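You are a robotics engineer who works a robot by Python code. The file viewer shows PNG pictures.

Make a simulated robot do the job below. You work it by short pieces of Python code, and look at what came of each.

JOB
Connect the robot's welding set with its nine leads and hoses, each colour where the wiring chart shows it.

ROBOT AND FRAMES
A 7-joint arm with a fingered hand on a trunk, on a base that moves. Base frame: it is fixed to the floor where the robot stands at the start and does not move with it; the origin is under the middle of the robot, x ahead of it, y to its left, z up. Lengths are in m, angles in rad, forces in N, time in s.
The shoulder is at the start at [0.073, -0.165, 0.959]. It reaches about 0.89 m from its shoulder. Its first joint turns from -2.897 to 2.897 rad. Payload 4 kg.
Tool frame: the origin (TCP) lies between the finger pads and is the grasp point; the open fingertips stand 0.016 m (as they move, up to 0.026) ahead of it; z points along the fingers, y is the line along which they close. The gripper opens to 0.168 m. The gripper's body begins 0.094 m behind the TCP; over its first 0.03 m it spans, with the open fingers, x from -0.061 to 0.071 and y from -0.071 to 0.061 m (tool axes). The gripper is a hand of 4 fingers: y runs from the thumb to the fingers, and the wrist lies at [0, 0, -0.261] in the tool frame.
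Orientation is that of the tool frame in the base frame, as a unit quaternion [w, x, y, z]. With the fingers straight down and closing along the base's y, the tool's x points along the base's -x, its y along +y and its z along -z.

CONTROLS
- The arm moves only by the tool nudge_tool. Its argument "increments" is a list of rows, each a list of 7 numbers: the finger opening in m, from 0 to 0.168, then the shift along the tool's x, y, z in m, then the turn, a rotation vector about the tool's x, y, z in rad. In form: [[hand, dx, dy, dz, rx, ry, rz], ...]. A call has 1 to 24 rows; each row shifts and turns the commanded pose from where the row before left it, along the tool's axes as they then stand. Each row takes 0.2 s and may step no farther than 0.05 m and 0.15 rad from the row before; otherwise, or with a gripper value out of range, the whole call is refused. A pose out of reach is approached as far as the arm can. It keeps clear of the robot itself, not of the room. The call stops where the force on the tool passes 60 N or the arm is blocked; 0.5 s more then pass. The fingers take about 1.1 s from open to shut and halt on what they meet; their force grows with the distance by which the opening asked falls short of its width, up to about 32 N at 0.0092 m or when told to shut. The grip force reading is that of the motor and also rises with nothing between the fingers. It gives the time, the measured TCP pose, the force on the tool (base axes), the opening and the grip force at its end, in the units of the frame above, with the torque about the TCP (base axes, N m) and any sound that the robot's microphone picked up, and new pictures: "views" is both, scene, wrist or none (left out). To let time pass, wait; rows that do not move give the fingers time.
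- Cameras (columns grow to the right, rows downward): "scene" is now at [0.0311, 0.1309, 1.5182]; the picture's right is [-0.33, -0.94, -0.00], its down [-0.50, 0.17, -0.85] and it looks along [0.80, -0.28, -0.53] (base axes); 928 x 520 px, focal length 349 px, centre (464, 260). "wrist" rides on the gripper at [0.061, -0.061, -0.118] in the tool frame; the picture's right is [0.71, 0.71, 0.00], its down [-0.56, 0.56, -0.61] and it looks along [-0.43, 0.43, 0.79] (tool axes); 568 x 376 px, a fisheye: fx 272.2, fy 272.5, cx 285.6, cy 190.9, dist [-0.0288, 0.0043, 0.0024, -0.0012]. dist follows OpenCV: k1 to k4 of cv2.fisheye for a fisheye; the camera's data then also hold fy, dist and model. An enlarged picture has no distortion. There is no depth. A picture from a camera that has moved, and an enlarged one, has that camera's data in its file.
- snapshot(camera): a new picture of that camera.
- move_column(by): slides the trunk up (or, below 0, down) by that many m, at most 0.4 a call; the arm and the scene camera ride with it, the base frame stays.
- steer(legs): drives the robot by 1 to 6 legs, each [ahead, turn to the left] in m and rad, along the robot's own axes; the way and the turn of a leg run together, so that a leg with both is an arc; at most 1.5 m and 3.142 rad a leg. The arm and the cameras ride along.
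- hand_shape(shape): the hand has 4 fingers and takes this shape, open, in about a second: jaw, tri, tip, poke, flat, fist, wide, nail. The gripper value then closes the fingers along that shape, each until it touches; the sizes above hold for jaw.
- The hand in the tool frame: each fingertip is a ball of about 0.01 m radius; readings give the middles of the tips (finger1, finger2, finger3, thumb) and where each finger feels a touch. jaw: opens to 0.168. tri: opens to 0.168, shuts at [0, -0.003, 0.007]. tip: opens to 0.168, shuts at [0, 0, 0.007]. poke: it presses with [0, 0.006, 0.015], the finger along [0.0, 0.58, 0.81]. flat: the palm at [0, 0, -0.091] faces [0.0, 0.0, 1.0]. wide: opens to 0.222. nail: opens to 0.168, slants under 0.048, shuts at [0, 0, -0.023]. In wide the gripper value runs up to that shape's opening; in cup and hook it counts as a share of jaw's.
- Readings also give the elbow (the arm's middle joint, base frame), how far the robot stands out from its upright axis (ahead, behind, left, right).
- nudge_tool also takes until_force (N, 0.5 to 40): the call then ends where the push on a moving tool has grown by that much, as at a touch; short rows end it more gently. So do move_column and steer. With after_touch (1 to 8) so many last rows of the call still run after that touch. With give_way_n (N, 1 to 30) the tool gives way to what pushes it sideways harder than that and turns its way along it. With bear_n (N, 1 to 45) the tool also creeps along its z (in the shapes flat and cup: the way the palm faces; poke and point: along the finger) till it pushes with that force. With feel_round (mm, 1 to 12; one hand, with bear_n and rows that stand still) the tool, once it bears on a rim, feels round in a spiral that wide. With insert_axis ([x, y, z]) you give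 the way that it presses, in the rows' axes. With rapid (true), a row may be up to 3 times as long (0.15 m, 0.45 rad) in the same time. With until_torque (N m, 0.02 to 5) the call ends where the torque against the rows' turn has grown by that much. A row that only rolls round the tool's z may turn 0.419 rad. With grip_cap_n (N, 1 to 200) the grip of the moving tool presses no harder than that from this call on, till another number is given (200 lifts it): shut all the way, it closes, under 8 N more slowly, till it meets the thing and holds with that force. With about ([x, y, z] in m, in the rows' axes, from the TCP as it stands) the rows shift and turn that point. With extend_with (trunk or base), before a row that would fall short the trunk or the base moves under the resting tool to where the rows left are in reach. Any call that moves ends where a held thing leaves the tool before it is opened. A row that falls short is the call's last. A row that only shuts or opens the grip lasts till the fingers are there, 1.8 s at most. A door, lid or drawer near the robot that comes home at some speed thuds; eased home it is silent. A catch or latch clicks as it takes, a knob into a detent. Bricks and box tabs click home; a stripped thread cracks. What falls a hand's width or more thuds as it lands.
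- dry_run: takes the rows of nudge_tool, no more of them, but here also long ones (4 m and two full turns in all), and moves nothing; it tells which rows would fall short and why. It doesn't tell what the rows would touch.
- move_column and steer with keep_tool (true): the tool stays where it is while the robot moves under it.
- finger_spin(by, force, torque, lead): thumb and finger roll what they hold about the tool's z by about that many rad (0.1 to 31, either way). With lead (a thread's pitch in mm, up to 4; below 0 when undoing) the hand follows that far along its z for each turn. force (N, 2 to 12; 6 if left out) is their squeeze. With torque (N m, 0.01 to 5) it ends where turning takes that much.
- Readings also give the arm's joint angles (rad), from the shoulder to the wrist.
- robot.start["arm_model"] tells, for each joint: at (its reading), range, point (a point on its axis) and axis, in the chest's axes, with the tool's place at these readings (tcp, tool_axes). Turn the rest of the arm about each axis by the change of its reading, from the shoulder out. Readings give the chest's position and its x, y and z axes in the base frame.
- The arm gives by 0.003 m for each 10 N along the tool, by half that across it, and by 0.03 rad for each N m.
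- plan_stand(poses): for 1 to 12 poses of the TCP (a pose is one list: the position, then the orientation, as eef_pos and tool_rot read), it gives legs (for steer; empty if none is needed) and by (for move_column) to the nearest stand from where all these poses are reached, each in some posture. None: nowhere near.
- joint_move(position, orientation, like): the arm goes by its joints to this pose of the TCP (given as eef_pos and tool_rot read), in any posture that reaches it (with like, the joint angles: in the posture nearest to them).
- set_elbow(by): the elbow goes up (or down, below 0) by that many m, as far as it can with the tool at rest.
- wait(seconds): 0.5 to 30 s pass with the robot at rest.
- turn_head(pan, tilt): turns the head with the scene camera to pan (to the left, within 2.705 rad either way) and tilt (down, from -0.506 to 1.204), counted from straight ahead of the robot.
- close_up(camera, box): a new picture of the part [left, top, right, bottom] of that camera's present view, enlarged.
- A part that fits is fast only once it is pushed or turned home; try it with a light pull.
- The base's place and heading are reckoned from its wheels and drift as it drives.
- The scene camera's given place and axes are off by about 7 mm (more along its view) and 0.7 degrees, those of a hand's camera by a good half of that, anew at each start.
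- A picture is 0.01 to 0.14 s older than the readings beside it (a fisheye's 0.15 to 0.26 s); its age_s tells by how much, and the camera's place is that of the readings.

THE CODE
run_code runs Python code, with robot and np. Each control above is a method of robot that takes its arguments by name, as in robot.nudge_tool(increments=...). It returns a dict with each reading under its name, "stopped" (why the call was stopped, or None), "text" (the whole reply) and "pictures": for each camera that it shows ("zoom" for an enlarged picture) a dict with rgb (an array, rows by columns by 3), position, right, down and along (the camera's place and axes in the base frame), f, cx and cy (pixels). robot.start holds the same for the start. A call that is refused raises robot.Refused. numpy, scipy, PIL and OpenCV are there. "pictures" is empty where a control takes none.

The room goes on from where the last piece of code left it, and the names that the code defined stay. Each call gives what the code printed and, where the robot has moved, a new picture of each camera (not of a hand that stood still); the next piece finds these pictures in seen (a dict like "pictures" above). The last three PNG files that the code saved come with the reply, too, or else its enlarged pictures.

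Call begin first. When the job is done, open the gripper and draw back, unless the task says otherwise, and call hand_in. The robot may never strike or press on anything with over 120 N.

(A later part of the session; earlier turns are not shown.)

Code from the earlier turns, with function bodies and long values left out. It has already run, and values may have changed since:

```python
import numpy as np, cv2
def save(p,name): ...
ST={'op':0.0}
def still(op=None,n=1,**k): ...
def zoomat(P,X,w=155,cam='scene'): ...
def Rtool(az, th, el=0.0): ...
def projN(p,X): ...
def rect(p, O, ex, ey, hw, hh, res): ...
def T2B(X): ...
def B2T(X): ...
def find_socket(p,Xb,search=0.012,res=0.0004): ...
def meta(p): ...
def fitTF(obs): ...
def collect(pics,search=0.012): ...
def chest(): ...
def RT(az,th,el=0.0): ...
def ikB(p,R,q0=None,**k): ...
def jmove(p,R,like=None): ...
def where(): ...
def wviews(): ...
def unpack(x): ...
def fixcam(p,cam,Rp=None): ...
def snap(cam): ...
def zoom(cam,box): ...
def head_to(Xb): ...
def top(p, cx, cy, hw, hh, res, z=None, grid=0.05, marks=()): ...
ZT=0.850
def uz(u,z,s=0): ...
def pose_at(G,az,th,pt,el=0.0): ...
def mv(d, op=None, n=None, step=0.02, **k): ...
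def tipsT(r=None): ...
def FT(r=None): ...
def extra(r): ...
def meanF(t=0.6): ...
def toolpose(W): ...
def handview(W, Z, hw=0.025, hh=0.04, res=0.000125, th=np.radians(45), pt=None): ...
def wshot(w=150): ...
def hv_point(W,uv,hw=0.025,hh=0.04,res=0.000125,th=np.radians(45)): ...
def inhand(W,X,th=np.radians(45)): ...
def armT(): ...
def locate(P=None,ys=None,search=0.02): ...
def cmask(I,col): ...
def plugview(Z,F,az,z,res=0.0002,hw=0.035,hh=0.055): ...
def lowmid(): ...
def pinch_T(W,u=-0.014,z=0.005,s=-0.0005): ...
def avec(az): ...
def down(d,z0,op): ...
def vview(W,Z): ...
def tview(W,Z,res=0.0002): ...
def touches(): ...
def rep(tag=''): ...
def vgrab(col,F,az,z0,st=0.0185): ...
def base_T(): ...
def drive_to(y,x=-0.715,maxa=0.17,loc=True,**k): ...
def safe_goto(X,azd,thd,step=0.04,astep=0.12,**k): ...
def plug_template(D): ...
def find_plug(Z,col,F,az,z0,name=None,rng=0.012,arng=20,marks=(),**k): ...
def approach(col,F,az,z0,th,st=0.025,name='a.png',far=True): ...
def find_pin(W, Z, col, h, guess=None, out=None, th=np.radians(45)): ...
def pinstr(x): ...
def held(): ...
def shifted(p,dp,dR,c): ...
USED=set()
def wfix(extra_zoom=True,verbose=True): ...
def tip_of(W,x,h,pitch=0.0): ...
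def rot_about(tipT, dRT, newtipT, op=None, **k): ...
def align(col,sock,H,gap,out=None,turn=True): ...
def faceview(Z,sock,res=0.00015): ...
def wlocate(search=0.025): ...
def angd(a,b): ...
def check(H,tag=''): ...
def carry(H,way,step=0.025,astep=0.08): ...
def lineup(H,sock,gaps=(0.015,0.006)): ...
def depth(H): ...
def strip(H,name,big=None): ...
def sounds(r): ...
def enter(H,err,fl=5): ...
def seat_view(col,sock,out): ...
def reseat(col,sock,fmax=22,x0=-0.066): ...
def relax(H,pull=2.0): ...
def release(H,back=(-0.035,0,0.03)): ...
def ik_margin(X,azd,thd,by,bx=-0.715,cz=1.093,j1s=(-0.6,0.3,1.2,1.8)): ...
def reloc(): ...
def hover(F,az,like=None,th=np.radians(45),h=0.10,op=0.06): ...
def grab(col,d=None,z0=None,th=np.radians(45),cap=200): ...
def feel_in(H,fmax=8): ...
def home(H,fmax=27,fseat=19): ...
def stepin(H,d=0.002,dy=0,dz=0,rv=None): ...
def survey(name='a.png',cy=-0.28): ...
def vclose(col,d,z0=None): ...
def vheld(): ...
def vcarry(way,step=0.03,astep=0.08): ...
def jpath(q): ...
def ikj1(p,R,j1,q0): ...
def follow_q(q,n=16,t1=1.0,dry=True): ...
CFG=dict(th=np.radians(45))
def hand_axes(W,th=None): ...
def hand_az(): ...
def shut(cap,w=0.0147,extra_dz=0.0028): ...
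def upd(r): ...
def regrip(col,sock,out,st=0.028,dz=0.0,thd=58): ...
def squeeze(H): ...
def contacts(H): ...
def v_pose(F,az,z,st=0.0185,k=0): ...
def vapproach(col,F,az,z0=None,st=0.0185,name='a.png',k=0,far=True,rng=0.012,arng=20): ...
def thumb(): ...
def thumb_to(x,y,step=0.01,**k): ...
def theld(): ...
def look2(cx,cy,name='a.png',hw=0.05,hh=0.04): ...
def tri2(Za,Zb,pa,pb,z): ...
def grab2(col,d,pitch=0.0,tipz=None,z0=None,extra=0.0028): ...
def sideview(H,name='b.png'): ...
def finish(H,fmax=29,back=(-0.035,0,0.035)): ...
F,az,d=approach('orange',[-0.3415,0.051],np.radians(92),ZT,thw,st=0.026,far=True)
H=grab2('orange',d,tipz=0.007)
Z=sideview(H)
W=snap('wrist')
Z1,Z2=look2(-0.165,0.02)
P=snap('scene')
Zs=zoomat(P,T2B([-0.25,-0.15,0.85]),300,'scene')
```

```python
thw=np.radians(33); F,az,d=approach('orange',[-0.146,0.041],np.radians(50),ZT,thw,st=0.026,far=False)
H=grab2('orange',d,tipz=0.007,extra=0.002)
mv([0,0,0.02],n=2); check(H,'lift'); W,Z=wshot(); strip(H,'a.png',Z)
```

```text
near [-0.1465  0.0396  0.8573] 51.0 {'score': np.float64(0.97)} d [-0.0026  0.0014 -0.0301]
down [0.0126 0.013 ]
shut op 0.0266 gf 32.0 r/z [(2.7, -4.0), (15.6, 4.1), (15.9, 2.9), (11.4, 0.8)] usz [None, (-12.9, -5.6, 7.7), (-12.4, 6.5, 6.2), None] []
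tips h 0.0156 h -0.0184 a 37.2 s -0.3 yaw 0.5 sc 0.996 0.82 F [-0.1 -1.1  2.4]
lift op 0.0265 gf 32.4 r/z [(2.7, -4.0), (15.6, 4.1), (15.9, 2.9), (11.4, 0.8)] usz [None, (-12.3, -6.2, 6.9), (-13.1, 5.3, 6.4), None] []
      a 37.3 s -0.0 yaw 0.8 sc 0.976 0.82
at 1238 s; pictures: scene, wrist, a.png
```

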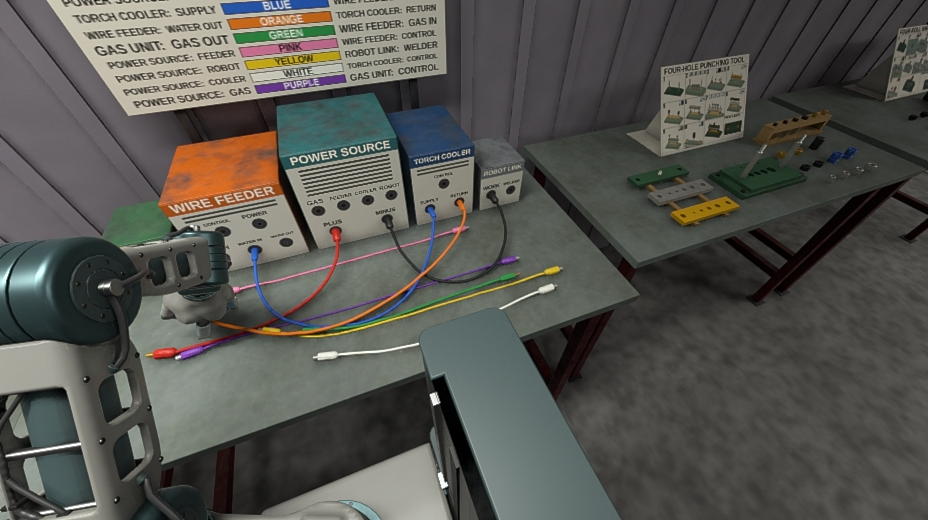

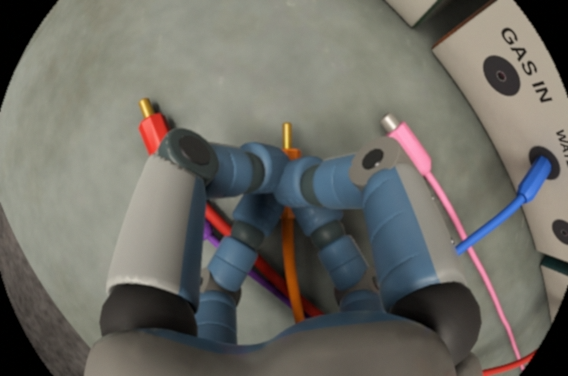

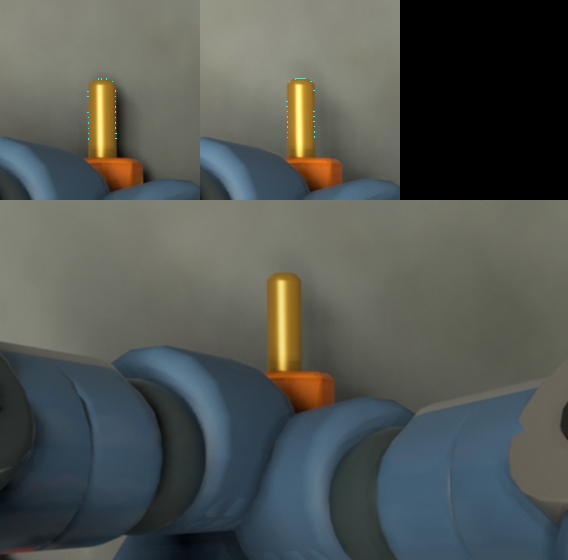

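```python
H['h']=-0.0167; thd=np.degrees(CFG['th'])
ok=carry(H,[([-0.14,-0.06,0.94],25,thd),([-0.09,-0.157,0.925],0,thd)])
if ok:
    err=lineup(H,'WF_WATEROUT',gaps=(0.018,0.009)); d0=enter(H,err,fl=2.5); rep(); contacts(H)
W,Z=wshot(120); save(Z['rgb'],'a.png')
```

```text
goto residual 0.0047 0.006 []
[-0.14, -0.06, 0.94] op 0.0265 gf 32.2 r/z [(2.7, -4.0), (15.6, 4.1), (15.9, 2.9), (11.4, 0.8)] usz [None, (-13.2, -5.7, 7.1), (-12.4, 6.4, 7.2), None] []
      a 37.0 s 0.2 yaw 0.5 sc 0.965 0.75
goto residual 0.0051 0.006 []
[-0.09, -0.157, 0.925] op 0.0265 gf 32.3 r/z [(2.7, -4.0), (15.6, 4.1), (15.9, 2.9), (11.4, 0.8)] usz [None, (-13.3, -5.5, 7.4), (-13.2, 5.3, 6.9), None] []
      a 37.1 s 0.1 yaw 0.7 sc 0.964 0.75
wfix ['GU_GASOUT', 'PS_GAS', 'WF_CONTROL', 'WF_GASIN', 'WF_POWER', 'WF_WATEROUT'] dp [-2.4  2.3 -0. ] dr [ 2.6 -2.5 -2.2] res 0.35
 pin a 37.1 s -0.1 yaw 0.9 sc 0.967 sc 0.72 tip-sock mm [-54.    3.4   8.5] axis [ 1.     0.011 -0.002] seen
wfix ['GU_GASOUT', 'WF_CONTROL', 'WF_GASIN', 'WF_POWER', 'WF_WATEROUT'] dp [-2.4  0.1  0.1] dr [-0.1 -2.6 -3.3] res 0.41
 pin a 37.0 s 0.2 yaw 1.1 sc 0.970 sc 0.77 tip-sock mm [-18.4   0.4  -0.1] axis [ 1.     0.015 -0.001] seen
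wfix ['WF_GASIN'] dp [-1.2  0.1 -0.1] dr [0.5 2.7 2.7] res 0.15
 pin a 37.1 s 0.1 yaw 0.9 sc 0.986 sc 0.72 tip-sock mm [-8.  -0.6  0.7] axis [ 1.     0.007 -0.006] NOT SEEN
enter [ 3.1 -1.2 -0.9] [0.6 0.  0.7] []
 op 0.0265 gf 31.8 r/z [(2.7, -4.0), (15.6, 4.1), (15.9, 2.9), (11.4, 0.8)] usz [None, (-12.1, -5.6, 6.8), (-12.7, 5.8, 7.1), None] []
   contact [-39.2  -6.7   4.4]
   contact [-39.5   4.6   3.8]
at 1258 s; pictures: scene, wrist, a.png
```

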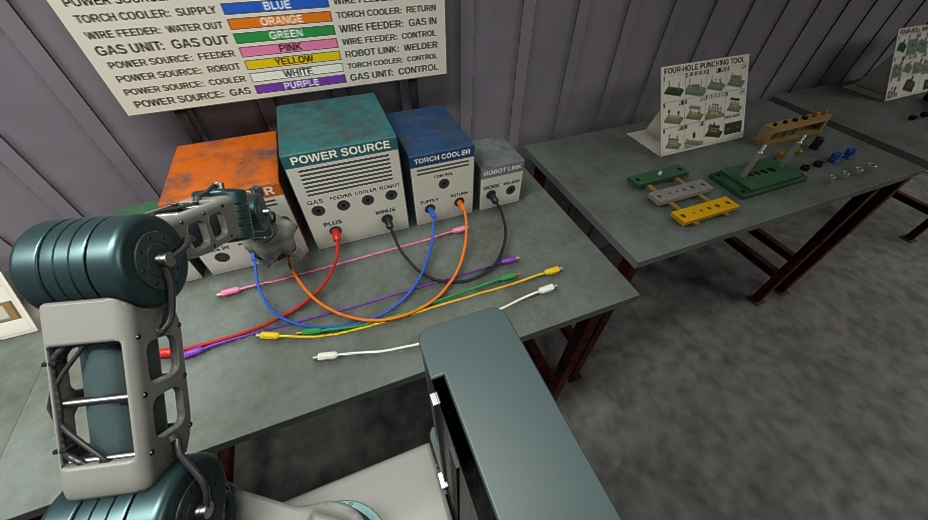

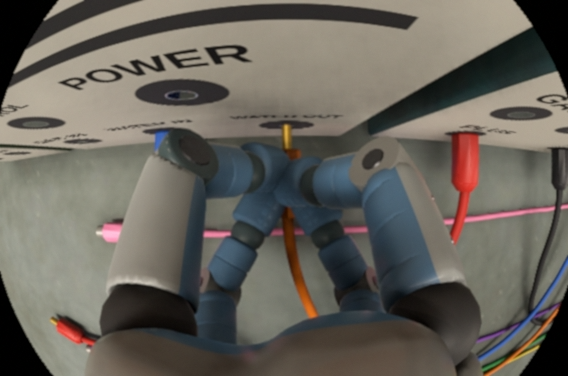

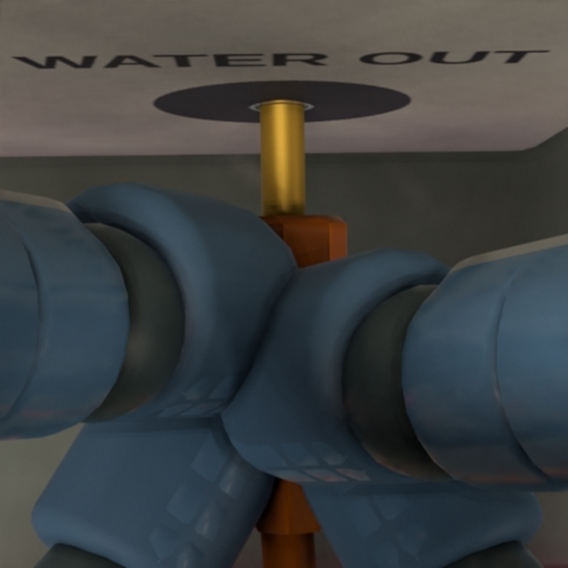

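```python
for i in range(5):
    dd,F_=stepin(H,0.0025)
    if F_[0]<-8 or not held() or dd[0]>11: break
contacts(H); rep()
W,Z=wshot(120); save(Z['rgb'],'a.png')
```

```text
[ 5.   0.5 -0.1] [-2.1 -0.5 -0.1] M [-0.03 -0.01] [15.6, 15.9] 31.7 -xx-
   [ 3.9 -0.1 -0.8] [-3.9  0.   0.2] M [ 0.01 -0.04] [15.6, 15.9] 31.7 -xx-
   [ 8.4 -0.3 -1.9] [-3.6  0.1 -0. ] M [-0.03 -0.04] [15.6, 15.9] 32.0 -xx-
   [10.  -0.3 -1.5] [-7.3 -0.4  0.3] M [-0.07  0.01] [15.6, 15.9] 31.9 -xx-
   [11.2 -0.6 -0.8] [-9.7 -0.4  1.9] M [ 0.01 -0.01] [15.6, 15.9] 31.6 -xx-
   contact [-31.5  -6.2   4. ]
   contact [-31.6   5.6   4.1]
 op 0.0265 gf 31.6 r/z [(2.7, -4.0), (15.6, 4.1), (15.9, 2.9), (11.4, 0.8)] usz [None, (-12.7, -5.7, 7.1), (-12.7, 6.1, 6.9), None] []
at 1267 s; pictures: scene, wrist, a.png
```

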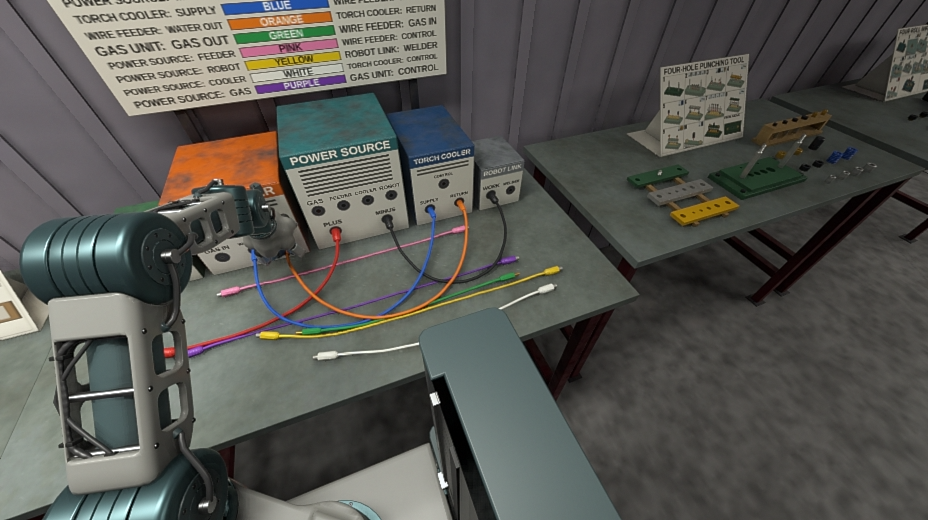

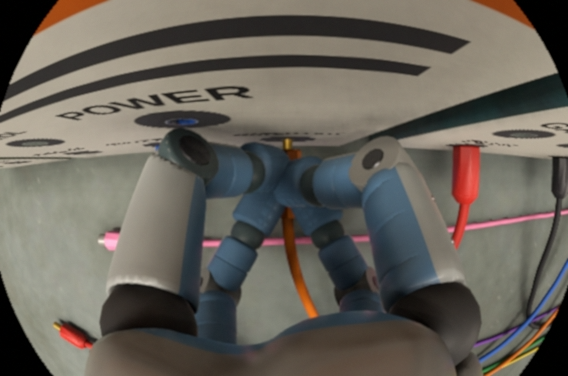

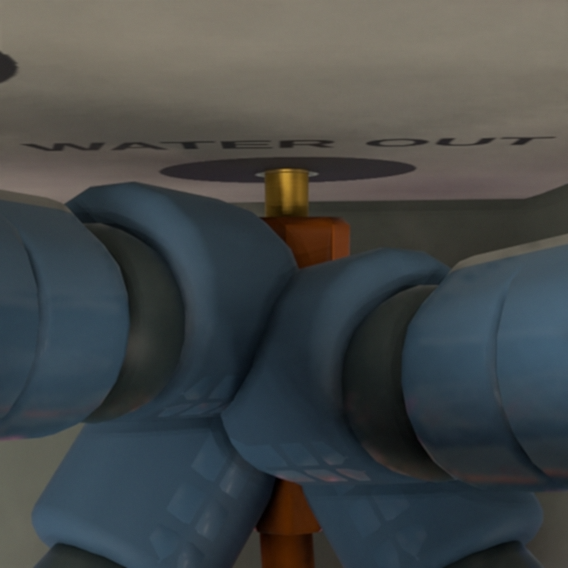

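```python
s='''
def ease(H,to=-3.5):
    for i in range(6):
        F_=meanF(0.5)
        if F_[0]>to: break
        mv([max(-0.004,(F_[0]-to-1)/2200),0,0],n=1)
'''
open('h37.py','w').write(s); exec(s)
ease(H); o=release(H); save(o,'a.png')
```

```text
release [0.1 0.9 2.6] [ 0.6 -0.6  0.3] [-0.2  0.4  0.7] []
at 1278 s; pictures: scene, wrist, a.png
```

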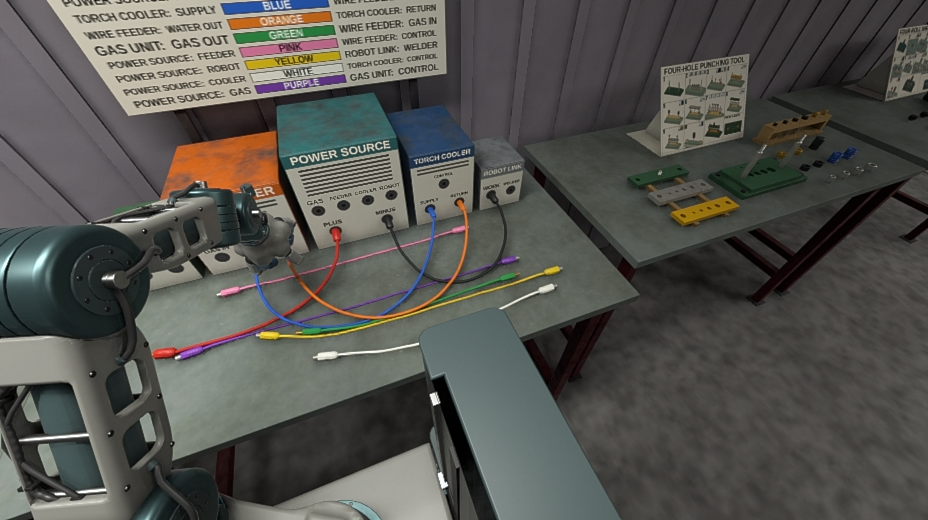

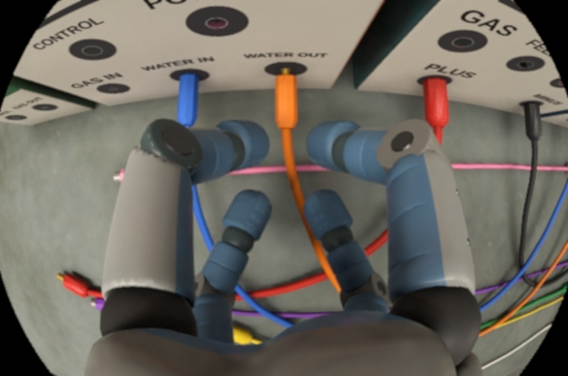

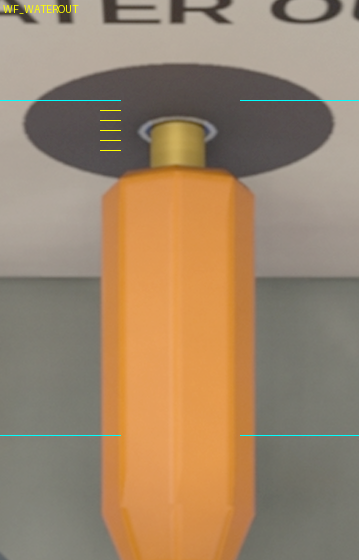

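```python
USED.discard('WF_WATEROUT')
r=safe_goto([-0.075,-0.157,0.955],0,56)
H=regrip('orange','WF_WATEROUT',0.007,st=0.027,thd=56); squeeze(H)
if held(): finish(H)
```

```text
d [ 0.0103 -0.0005 -0.0219] 0.0346
at [ 3.4 -0.3  1.8] [0.1 0.8 0.4] 0.0318 
closed op 0.0072 gf 32.0 r/z [(10.0, 5.7), (19.5, 5.6), (17.0, 6.3), (8.0, 6.6)] usz [None, (-11.2, -8.8, 5.1), (-10.7, 6.6, 4.6), None] []
[1.6 0.2 0.2]
   contact [-27.8  -8.3   3.2]
   contact [-27.2   6.6   3.3]
   [ 9.9 -0.1 -0.1] [-4.5  0.   1.3] M [-0.09 -0.01] [19.5, 17.0] 32.0 -xx-
   [10.5 -0.8 -0.4] [-10.8   0.5   2.2] M [-0.12  0.02] [19.5, 17.0] 31.5 -xx-
   [11.1  0.4 -1. ] [-13.6   0.3   1.2] M [-0.2 -0. ] [19.5, 17.0] 32.4 -xx-
   [11.2 -0.  -0.8] [-17.4   0.6   1.9] M [-0.19  0.01] [19.5, 17.0] 32.5 -xx-
   [ 1295.0 heard: snap ]
   [15.5  0.5 -1.7] [-15.3   0.9  -0.4] M [-0.24  0.  ] [19.5, 17.0] 32.0 -xx-
   [15.8  0.7 -1.7] [-22.6   0.    1. ] M [-0.22  0.01] [19.5, 17.0] 32.1 -xx-
   contact [-22.2  -7.3   2.6]
   contact [-21.    6.5   2. ]
pull [17.  -0.1 -0.4] [2.8 0.2 0.1]
release [ 1.1 -1.3 -0.3] [ 0.4 -0.2 -0.2] [ 0.3  0.4 -0.1] []
DONE WF_WATEROUT True
at 1307 s; pictures: scene, wrist, a.png
```

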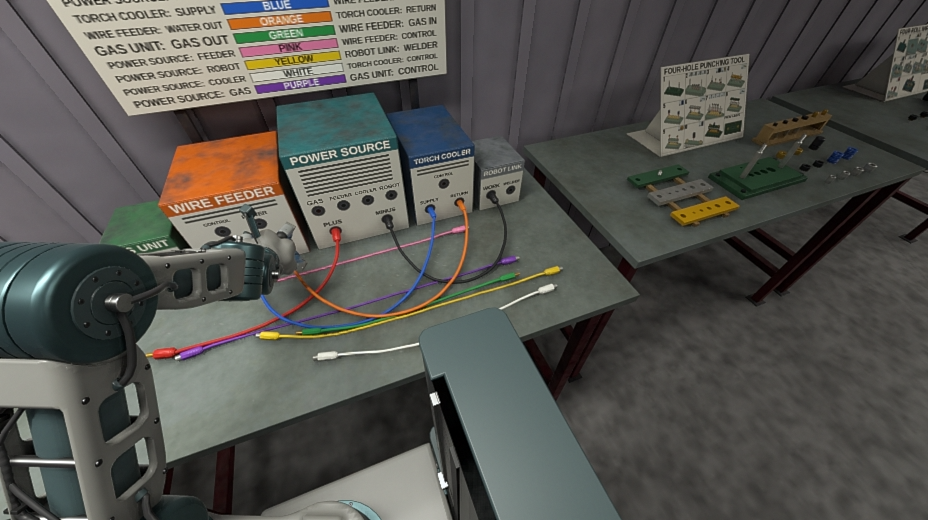

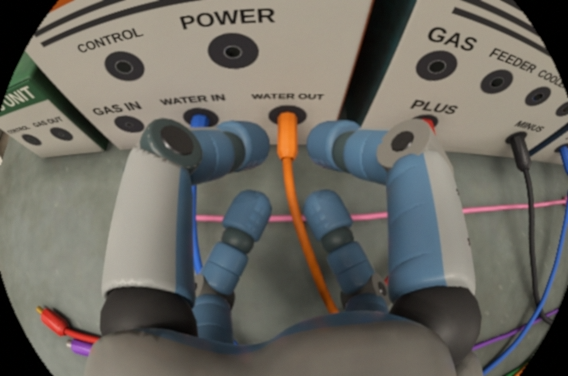

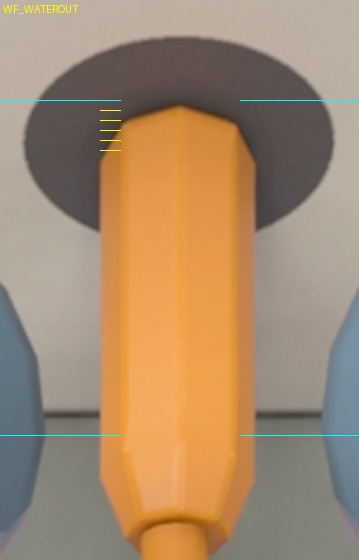

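```python
r=safe_goto([-0.15,-0.12,1.04],10,45,op=0.06); r=safe_goto([-0.19,0.10,0.99],70,33,op=0.12); still(n=1); where()
W=snap('wrist'); Z1=zoomat(W,T2B([-0.20,0.08,0.857]),250,'wrist'); save(top(Z1,-0.20,0.08,0.10,0.08,0.0003,z=ZT+0.009,grid=0.02),'a.png')
P=snap('scene'); Zs=zoomat(P,T2B([-0.22,-0.40,0.85]),420,'scene'); save(top(Zs,-0.22,-0.42,0.46,0.2,0.0008),'b.png')
```

```text
tcp T [-0.1883  0.1013  0.9905] zaxis [ 0.18   0.513 -0.839] q [0.466, 1.201, 0.417, 1.7, -0.766, 0.705, 1.644] F [ 0.1  0.3 -0.4] op 0.1189 0.1 chestT [-0.698 -0.257  1.092]
at 1311 s; pictures: scene, wrist, a.png, b.png
```

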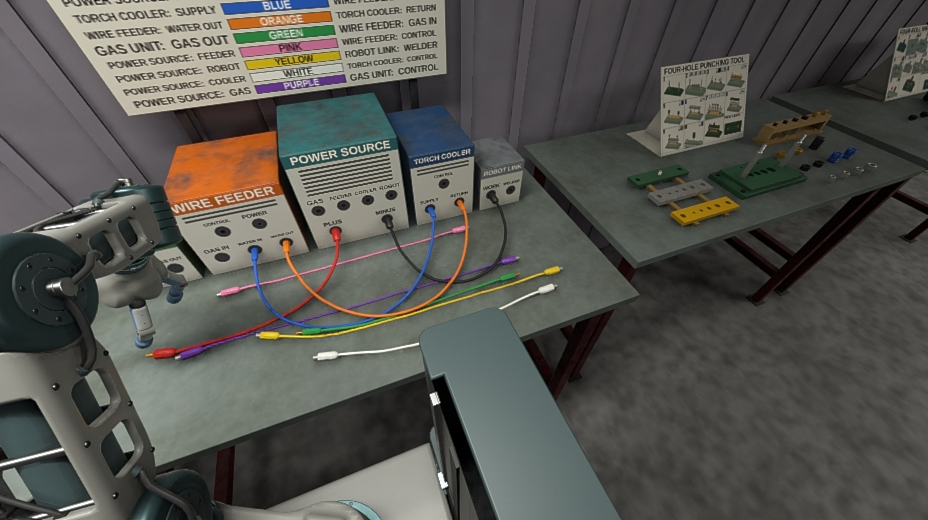

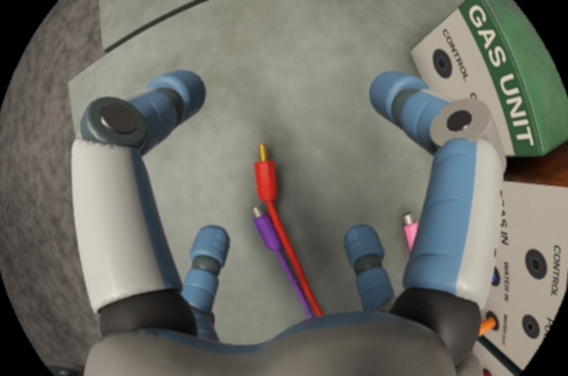

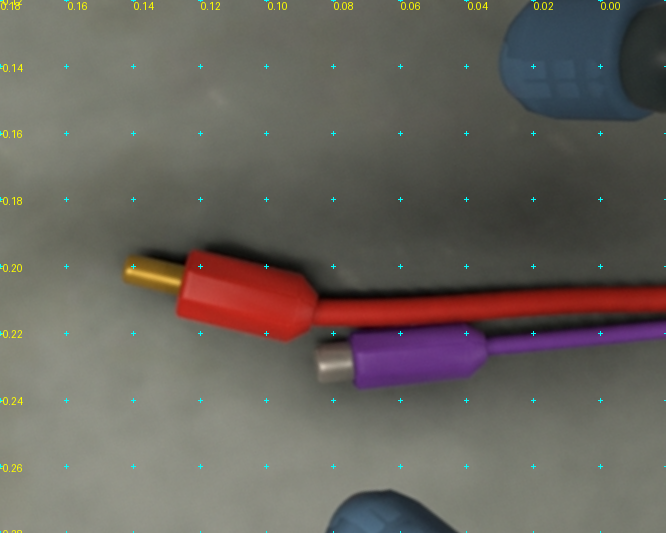

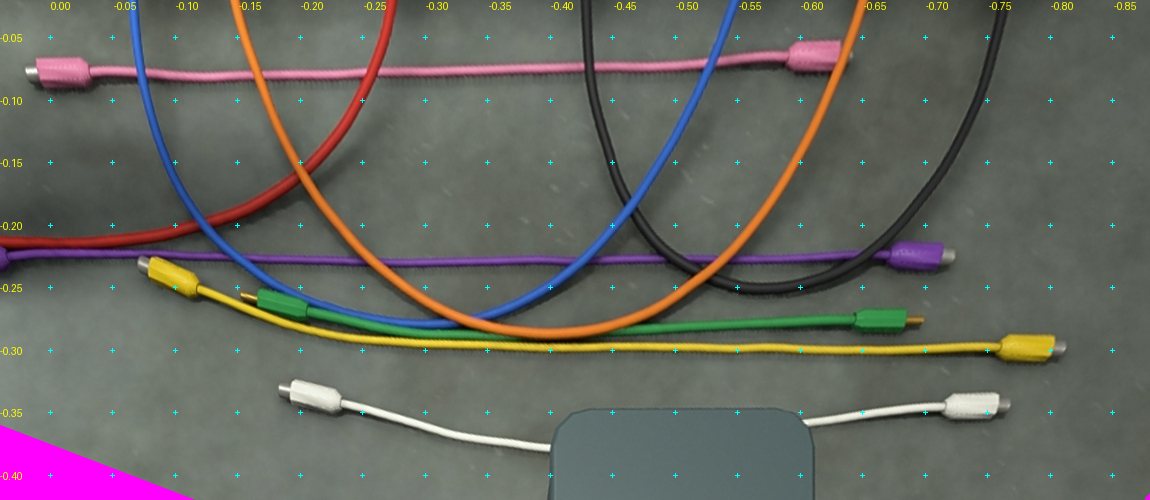

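```python
thw=np.radians(42); F,az,d=approach('red',[-0.205,0.1255],np.radians(78),ZT,thw,st=0.016,far=False)
mv([d[0],d[1],0],n=1); mv([0,0,ZT+0.017-lowmid()[2]],op=0.042,step=0.008); still(n=1); print(FT().round(1))
s_=np.array([-np.sin(az),np.cos(az),0]); mv(-0.035*s_,n=6); mv(0.003*s_,n=1); mv([0,0,0.022],op=0.05,n=2); still(n=1)
W,Z=wshot(200); F,az,info=find_plug(Z,'red',F-0.028*s_,az-0.2,ZT,'a.png',rng=0.016,arng=24); print(F,np.degrees(az),info)
```

```text
near [-0.203   0.1238  0.86  ] 76.7 {'score': np.float64(1.06)} d [ 0.0007 -0.0019 -0.0318]
[ 0.1 -0.1 -0.5]
[-0.17    0.1081  0.86  ] 50.17081853759732 {'score': np.float64(0.95)}
at 1318 s; pictures: scene, wrist, a.png
```

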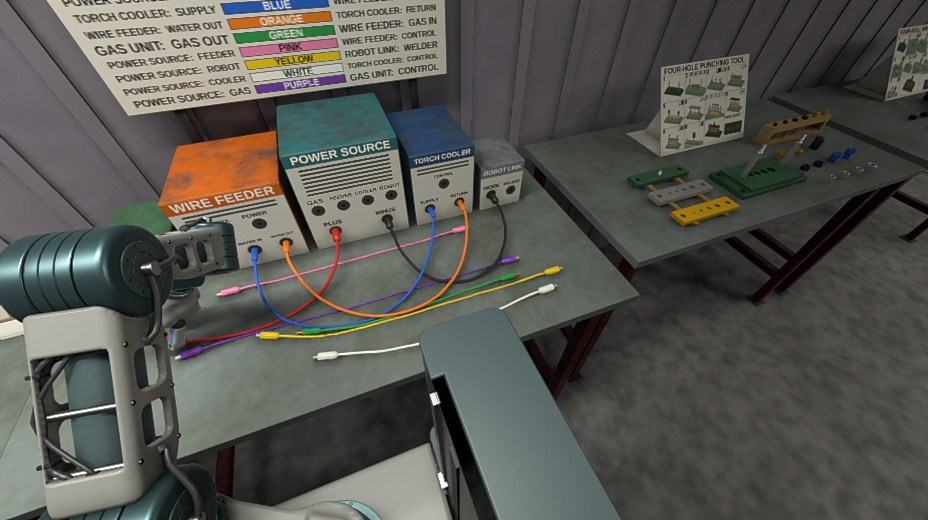

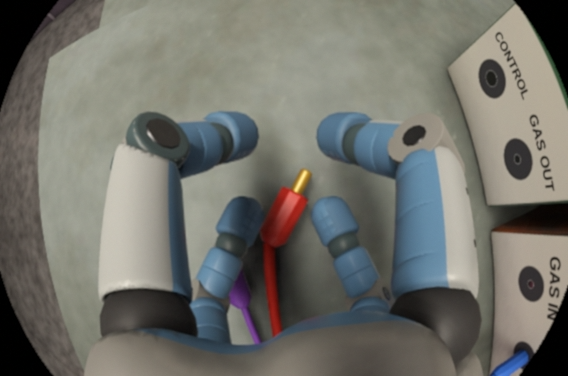

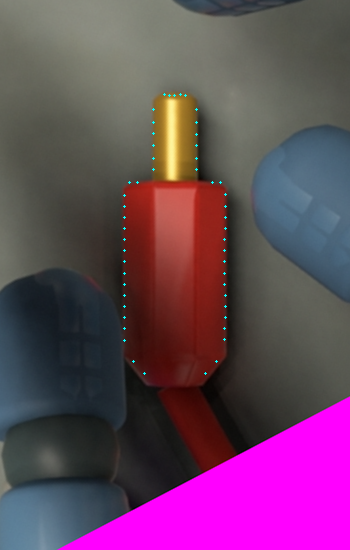

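```python
F,az,d=vapproach('red',F,az,far=False,rng=0.006,arng=8); vclose('red',d)
if vheld():
    mv([0,0,0.012],n=1); r=safe_goto([-0.135,0.05,ST['p'][2]],55,0,step=0.015); r=mv([0,0,-0.014],n=7,until_force=2); still(0.046,2); mv([0,0,0.05],n=2)
thw=np.radians(45); F,az,d=approach('red',np.array([-0.135,0.05,0])+0.0185*avec(np.radians(55)),np.radians(55),ZT,thw,st=0.026,far=True)
```

```text
v [-0.1702  0.105   0.86  ] 50.0 {'score': np.float64(0.9)} d [-0.0019 -0.0008 -0.0363]
tips [0.0117 0.0119 0.0114 0.0114]
vshut op 0.031 gf 31.3 r/z [(23.3, 5.6), (20.5, 5.2), (22.4, 5.9), (22.1, 4.4)] usz [(16.3, -10.5, 6.3), (-14.4, -8.6, 5.0), (-13.6, 10.8, 6.4), (15.8, 9.3, 5.3)] []
   !! STOPPED stopped in row 2: the held thing left the tool; the commanded pose is now the measured one
   ! stopped in row 2: the held thing left the tool; the commanded pose is now the measured one
far [-0.1258  0.0736  0.86  ] 53.8 {'score': np.float64(0.86)}
near [-0.127   0.0743  0.86  ] 53.9 {'score': np.float64(0.91)} d [ 0.0011  0.0002 -0.0277]
at 1337 s; pictures: scene, wrist, a.png
```

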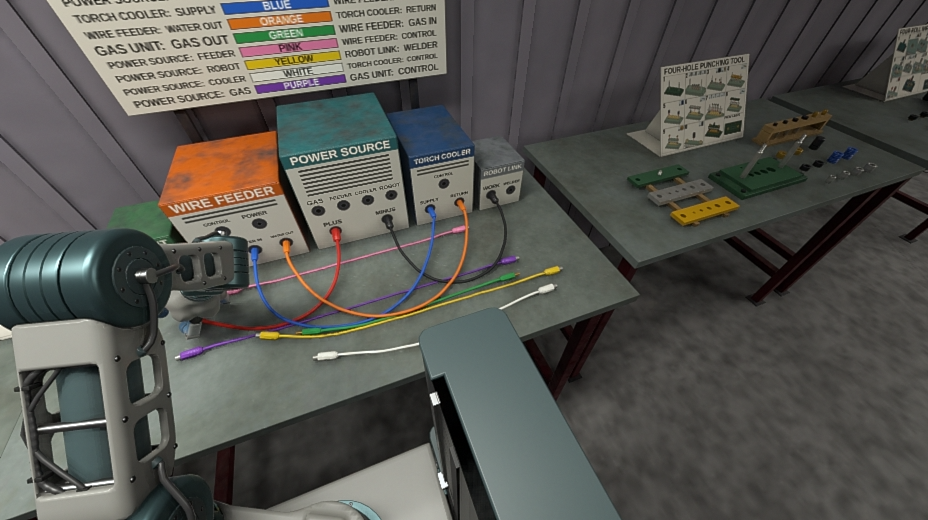

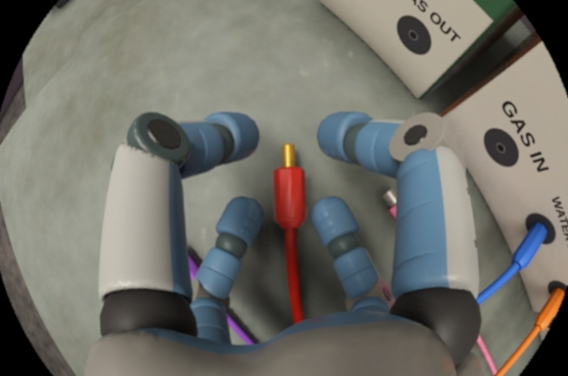

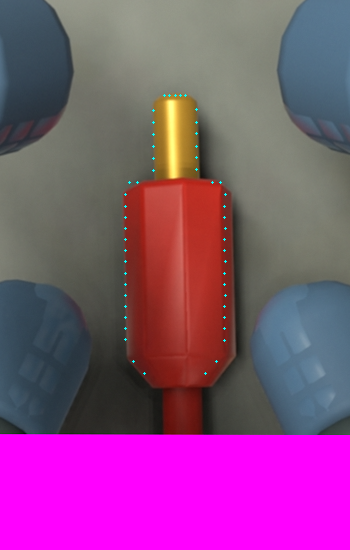

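```python
s_=np.array([-np.sin(az),np.cos(az),0])
H=grab2('red',d-0.0008*s_,extra=0.001); thd=np.degrees(CFG['th'])
mv([0,0,0.03],n=2); ok=check(H,'lift')
if ok: ok=carry(H,[([-0.14,0.0,0.96],38,thd),([-0.115,-0.07,0.995],15,thd),([-0.095,-0.122,0.998],0,thd)]); print(FT().round(1))
W,Z=wshot(); strip(H,'a.png',Z)
```

```text
down [0.0103 0.0116]
shut op 0.035 gf 32.0 r/z [(4.3, -4.9), (24.1, 5.5), (21.4, 2.4), (11.6, -0.2)] usz [None, (-17.3, -11.9, 4.9), (-15.1, 8.5, 3.3), None] []
tips h 0.012 h -0.0159 a 36.7 s -0.1 yaw 2.2 sc 1.005 0.73 F [-0.2  0.8 -1. ]
lift op 0.035 gf 32.2 r/z [(4.2, -5.7), (24.1, 5.5), (21.4, 2.4), (11.6, -0.2)] usz [None, (-16.9, -10.7, 5.0), (-14.9, 9.1, 1.9), None] []
      a 36.8 s -0.2 yaw 1.4 sc 0.997 0.73
[-0.14, 0.0, 0.96] op 0.035 gf 32.0 r/z [(4.2, -5.7), (24.1, 5.5), (21.4, 2.4), (11.6, -0.2)] usz [None, (-17.2, -11.4, 5.6), (-14.9, 8.7, 2.9), None] []
      a 37.0 s -0.1 yaw 1.3 sc 0.998 0.74
[-0.115, -0.07, 0.995] op 0.035 gf 31.9 r/z [(4.2, -5.7), (24.1, 5.5), (21.4, 2.4), (11.6, -0.2)] usz [None, (-17.3, -12.0, 4.7), (-14.8, 9.0, 3.4), None] []
      a 36.8 s 0.1 yaw 1.6 sc 1.000 0.74
[-0.095, -0.122, 0.998] op 0.035 gf 31.8 r/z [(4.2, -5.7), (24.1, 5.5), (21.4, 2.4), (11.6, -0.2)] usz [None, (-16.6, -11.2, 6.0), (-15.1, 9.5, 3.5), None] []
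      a 37.0 s 0.1 yaw 1.3 sc 0.995 0.69
[ 0.3 -0.1 -0.8]
at 1367 s; pictures: scene, wrist, a.png
```

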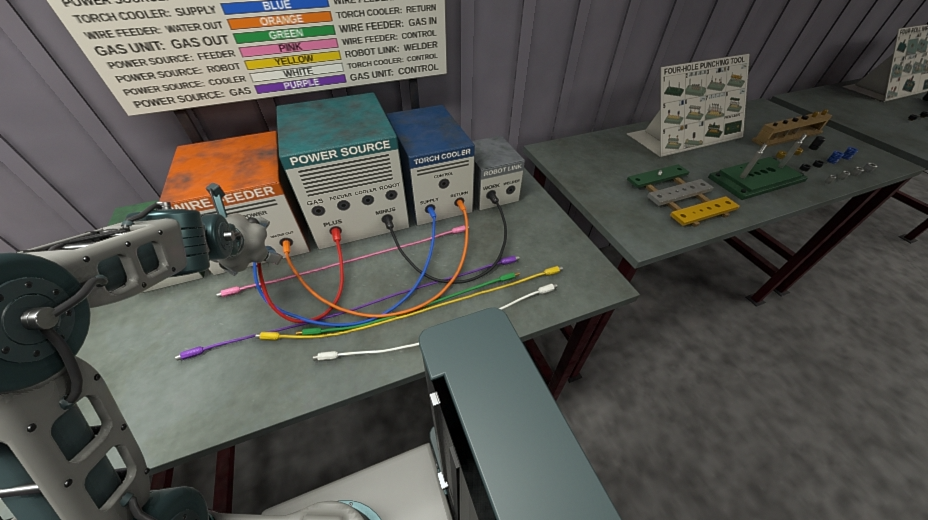

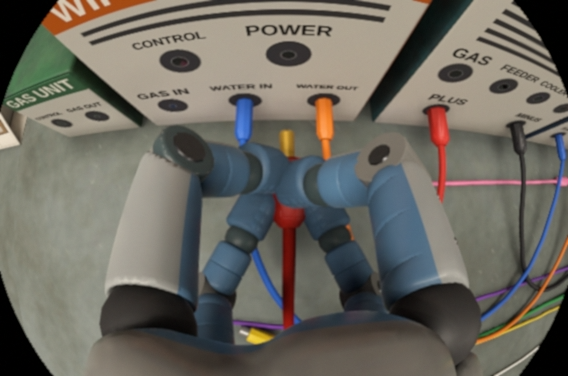

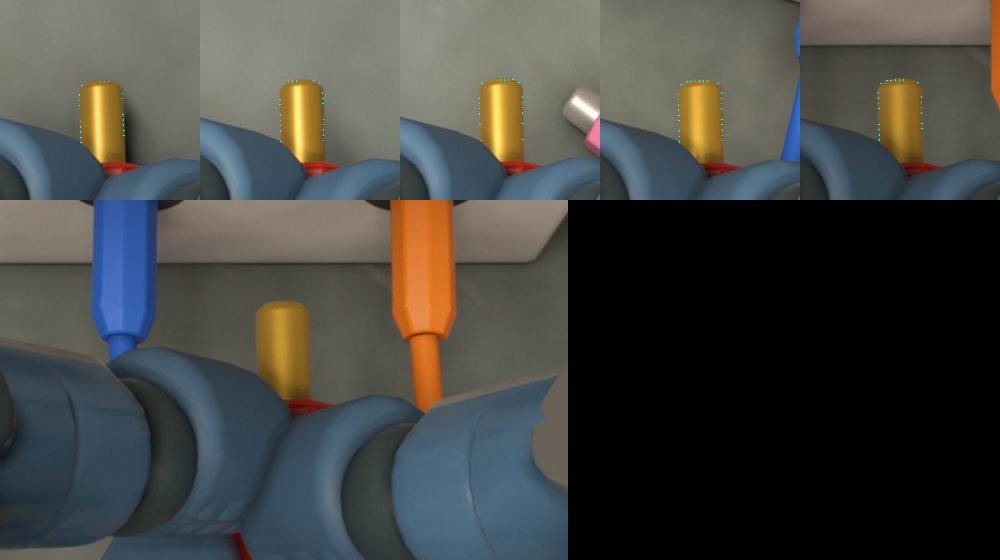

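```python
err=lineup(H,'WF_POWER',gaps=(0.016,0.008)); d0=enter(H,err,fl=3); rep(); contacts(H)
W,Z=wshot(120); save(Z['rgb'],'b.png')
if d0>3.5:
    for i in range(8):
        dd,F_=stepin(H,0.003,*np.clip(meanF(0.5)[1:]*0.0003,-0.001,0.001)*0)
        if F_[0]<-19 or not held() or (H.get('snap') and F_[0]<-15) or abs(F_[1:]).max()>6: break
    W,Z=wshot(120); save(Z['rgb'],'a.png'); print(H.get('snap'))
```

```text
wfix ['PS_COOLER', 'PS_FEEDER', 'PS_GAS', 'WF_CONTROL', 'WF_GASIN', 'WF_POWER'] dp [-0.7  1.   0.1] dr [ 0.4 -2.8 -0.7] res 0.38
 pin a 37.7 s -1.1 yaw 0.6 sc 1.007 sc 0.69 tip-sock mm [-58.8   0.7   3.2] axis [1.    0.005 0.005] seen
wfix ['GU_GASOUT', 'PS_COOLER', 'PS_FEEDER', 'PS_GAS', 'WF_CONTROL', 'WF_POWER'] dp [-2.   2.3  0.8] dr [ 2.2 -0.2 -2.1] res 0.4
 pin a 37.6 s -0.9 yaw 0.4 sc 1.017 sc 0.73 tip-sock mm [-16.9   0.5  -0.5] axis [1.    0.003 0.005] seen
wfix ['GU_GASOUT', 'PS_COOLER', 'WF_CONTROL', 'WF_POWER'] dp [-2.8  1.3  0.5] dr [ 1.8  0.1 -1.1] res 0.44
 pin a 37.6 s -1.2 yaw 0.2 sc 1.015 sc 0.7 tip-sock mm [-8.   0.1 -0.3] axis [1.    0.    0.005] seen
enter [ 5.9 -1.6 -0.2] [-0.7  0.7 -1.4] []
 op 0.0347 gf 31.4 r/z [(3.1, -6.1), (24.1, 5.5), (20.6, 2.6), (11.6, -0.2)] usz [None, (-16.8, -11.5, 4.9), (-15.1, 9.5, 2.5), None] []
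   contact [-37.8 -11.8   1.2]
   contact [-38.2   9.3   4. ]
   [ 5.6 -0.6 -1.1] [-5.6  0.2 -1. ] M [-0.06 -0.06] [24.1, 20.6] 31.8 -xx-
   [ 9.8 -0.4  0.1] [-5.1 -0.4 -1.6] M [-0.06 -0.01] [24.1, 20.6] 31.7 -xx-
   [11.1 -0.7 -0.1] [-7.1  0.1 -0.2] M [-0.05 -0.04] [24.1, 20.6] 32.6 -xx-
   [13.2 -0.8 -0. ] [-9.6  1.1 -0.5] M [-0.08 -0.03] [24.1, 20.6] 31.8 -xx-
   [14.6 -0.6 -0.2] [-15.4   0.7  -0.2] M [-0.06 -0.02] [24.1, 20.6] 31.7 -xx-
   [14.5  1.1 -1.4] [-19.1   0.3  -0.6] M [-0.09 -0.01] [24.1, 20.6] 32.5 -xx-
False
at 1396 s; pictures: scene, wrist, b.png, a.png
```

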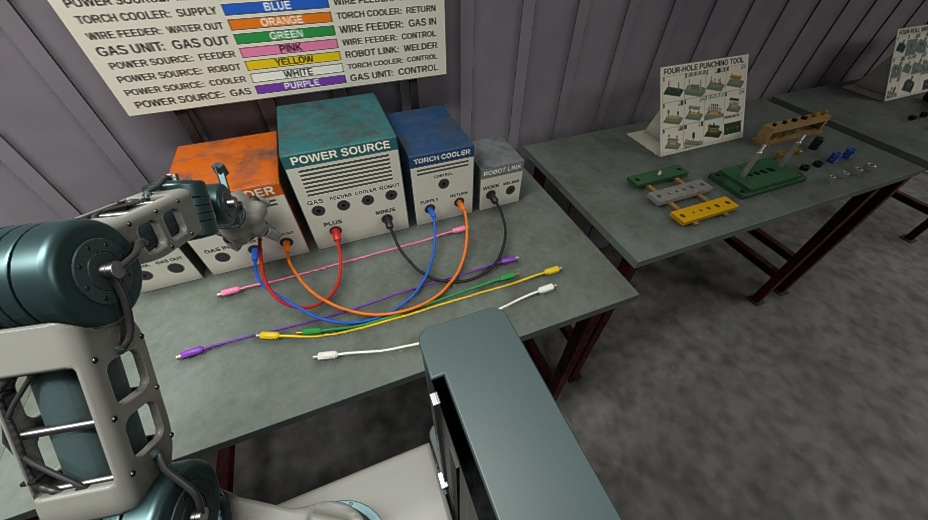

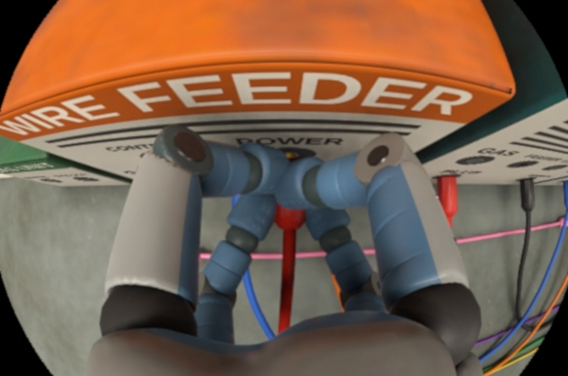

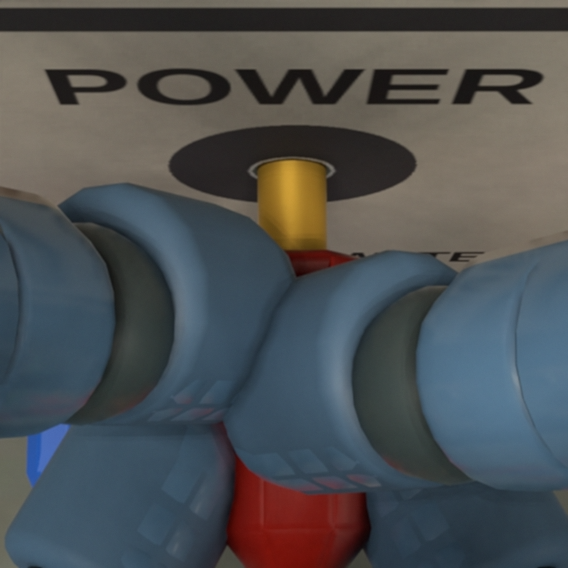

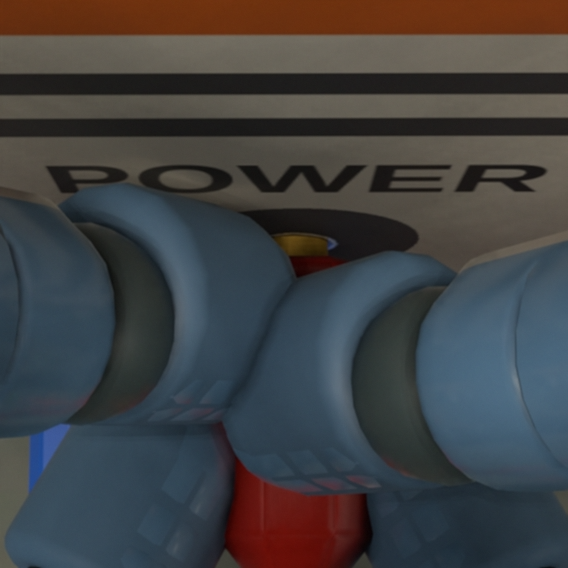

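```python
finish(H,fmax=27)
```

```text
[ 1399.3 heard: snap ]
   [18.6 -0.   1.6] [-17.4   0.1  -0.6] M [-0.06 -0.01] [24.1, 20.6] 31.7 -xx-
   contact [-25.9 -10.1   3.4]
   contact [-25.2  11.1   5.8]
pull [17.9 -1.4 -0.1] [2.2 2.6 0.3]
release [-2.   1.4  1.5] [-7.1 -1.6  0.5] [ 0.2  0.2 -0.2] []
DONE WF_POWER True
at 1410 s; pictures: scene, wrist, a.png
```

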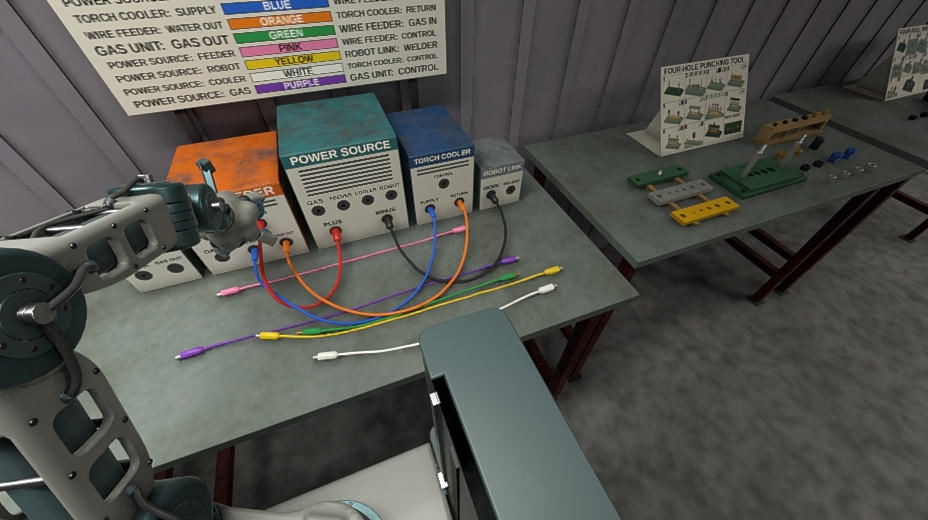

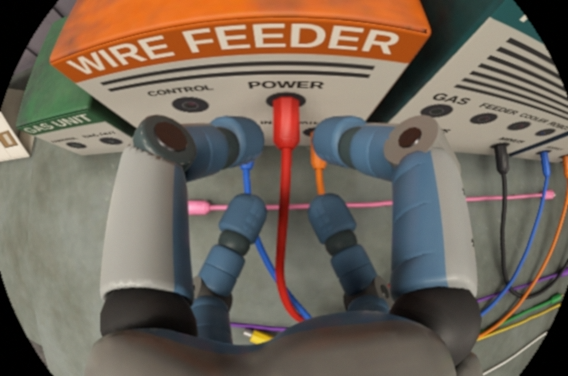

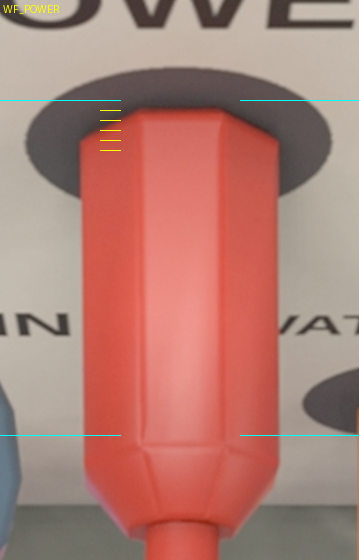

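```python
r=safe_goto([-0.12,-0.20,1.03],0,45,op=0.05); r=safe_goto([-0.085,-0.29,0.965],0,45); still(n=1); o=[]; seat_view('red','PS_PLUS',o)
r=safe_goto([-0.085,-0.42,0.965],0,45); still(n=1); seat_view('black','PS_MINUS',o); save(np.hstack(o),'b.png')
r=safe_goto([-0.17,-0.25,1.08],0,40,op=0.05)
drive_to(-0.06,x=-0.70,loc=False); W=wlocate(0.028)
r=safe_goto([-0.13,0.0,1.0],60,10)
F,az,d=vapproach('pink',[-0.078,0.010],np.radians(90),far=True); where(); print(armT())
```

```text
goto residual 0.0045 0.005 []
goto residual 0.0049 0.005 []
wlocate 20 8 rms 0.00133 shift [0.0001 0.0011 0.    ] 0.0013 base (array([-0.6983, -0.0587]), np.float64(1.5736254990224527))
v [-0.0764  0.0067  0.8583] 91.3 {'score': np.float64(0.89)} d [ 0.0023 -0.0029 -0.0385]
tcp T [-0.078  -0.0095  0.9031] zaxis [ 0.003 -0.005 -1.   ] q [0.892, 0.906, 0.862, 1.073, 0.014, 1.203, 0.55] F [ 0.2 -0.6  0. ] op 0.0537 0.1 chestT [-0.697 -0.059  1.09 ]
[[-0.569  0.106  1.01 ]
 [-0.352  0.056  1.233]
 [-0.147  0.009  1.191]
 [-0.079 -0.007  1.165]]
at 1423 s; pictures: scene, wrist, b.png, a.png
```

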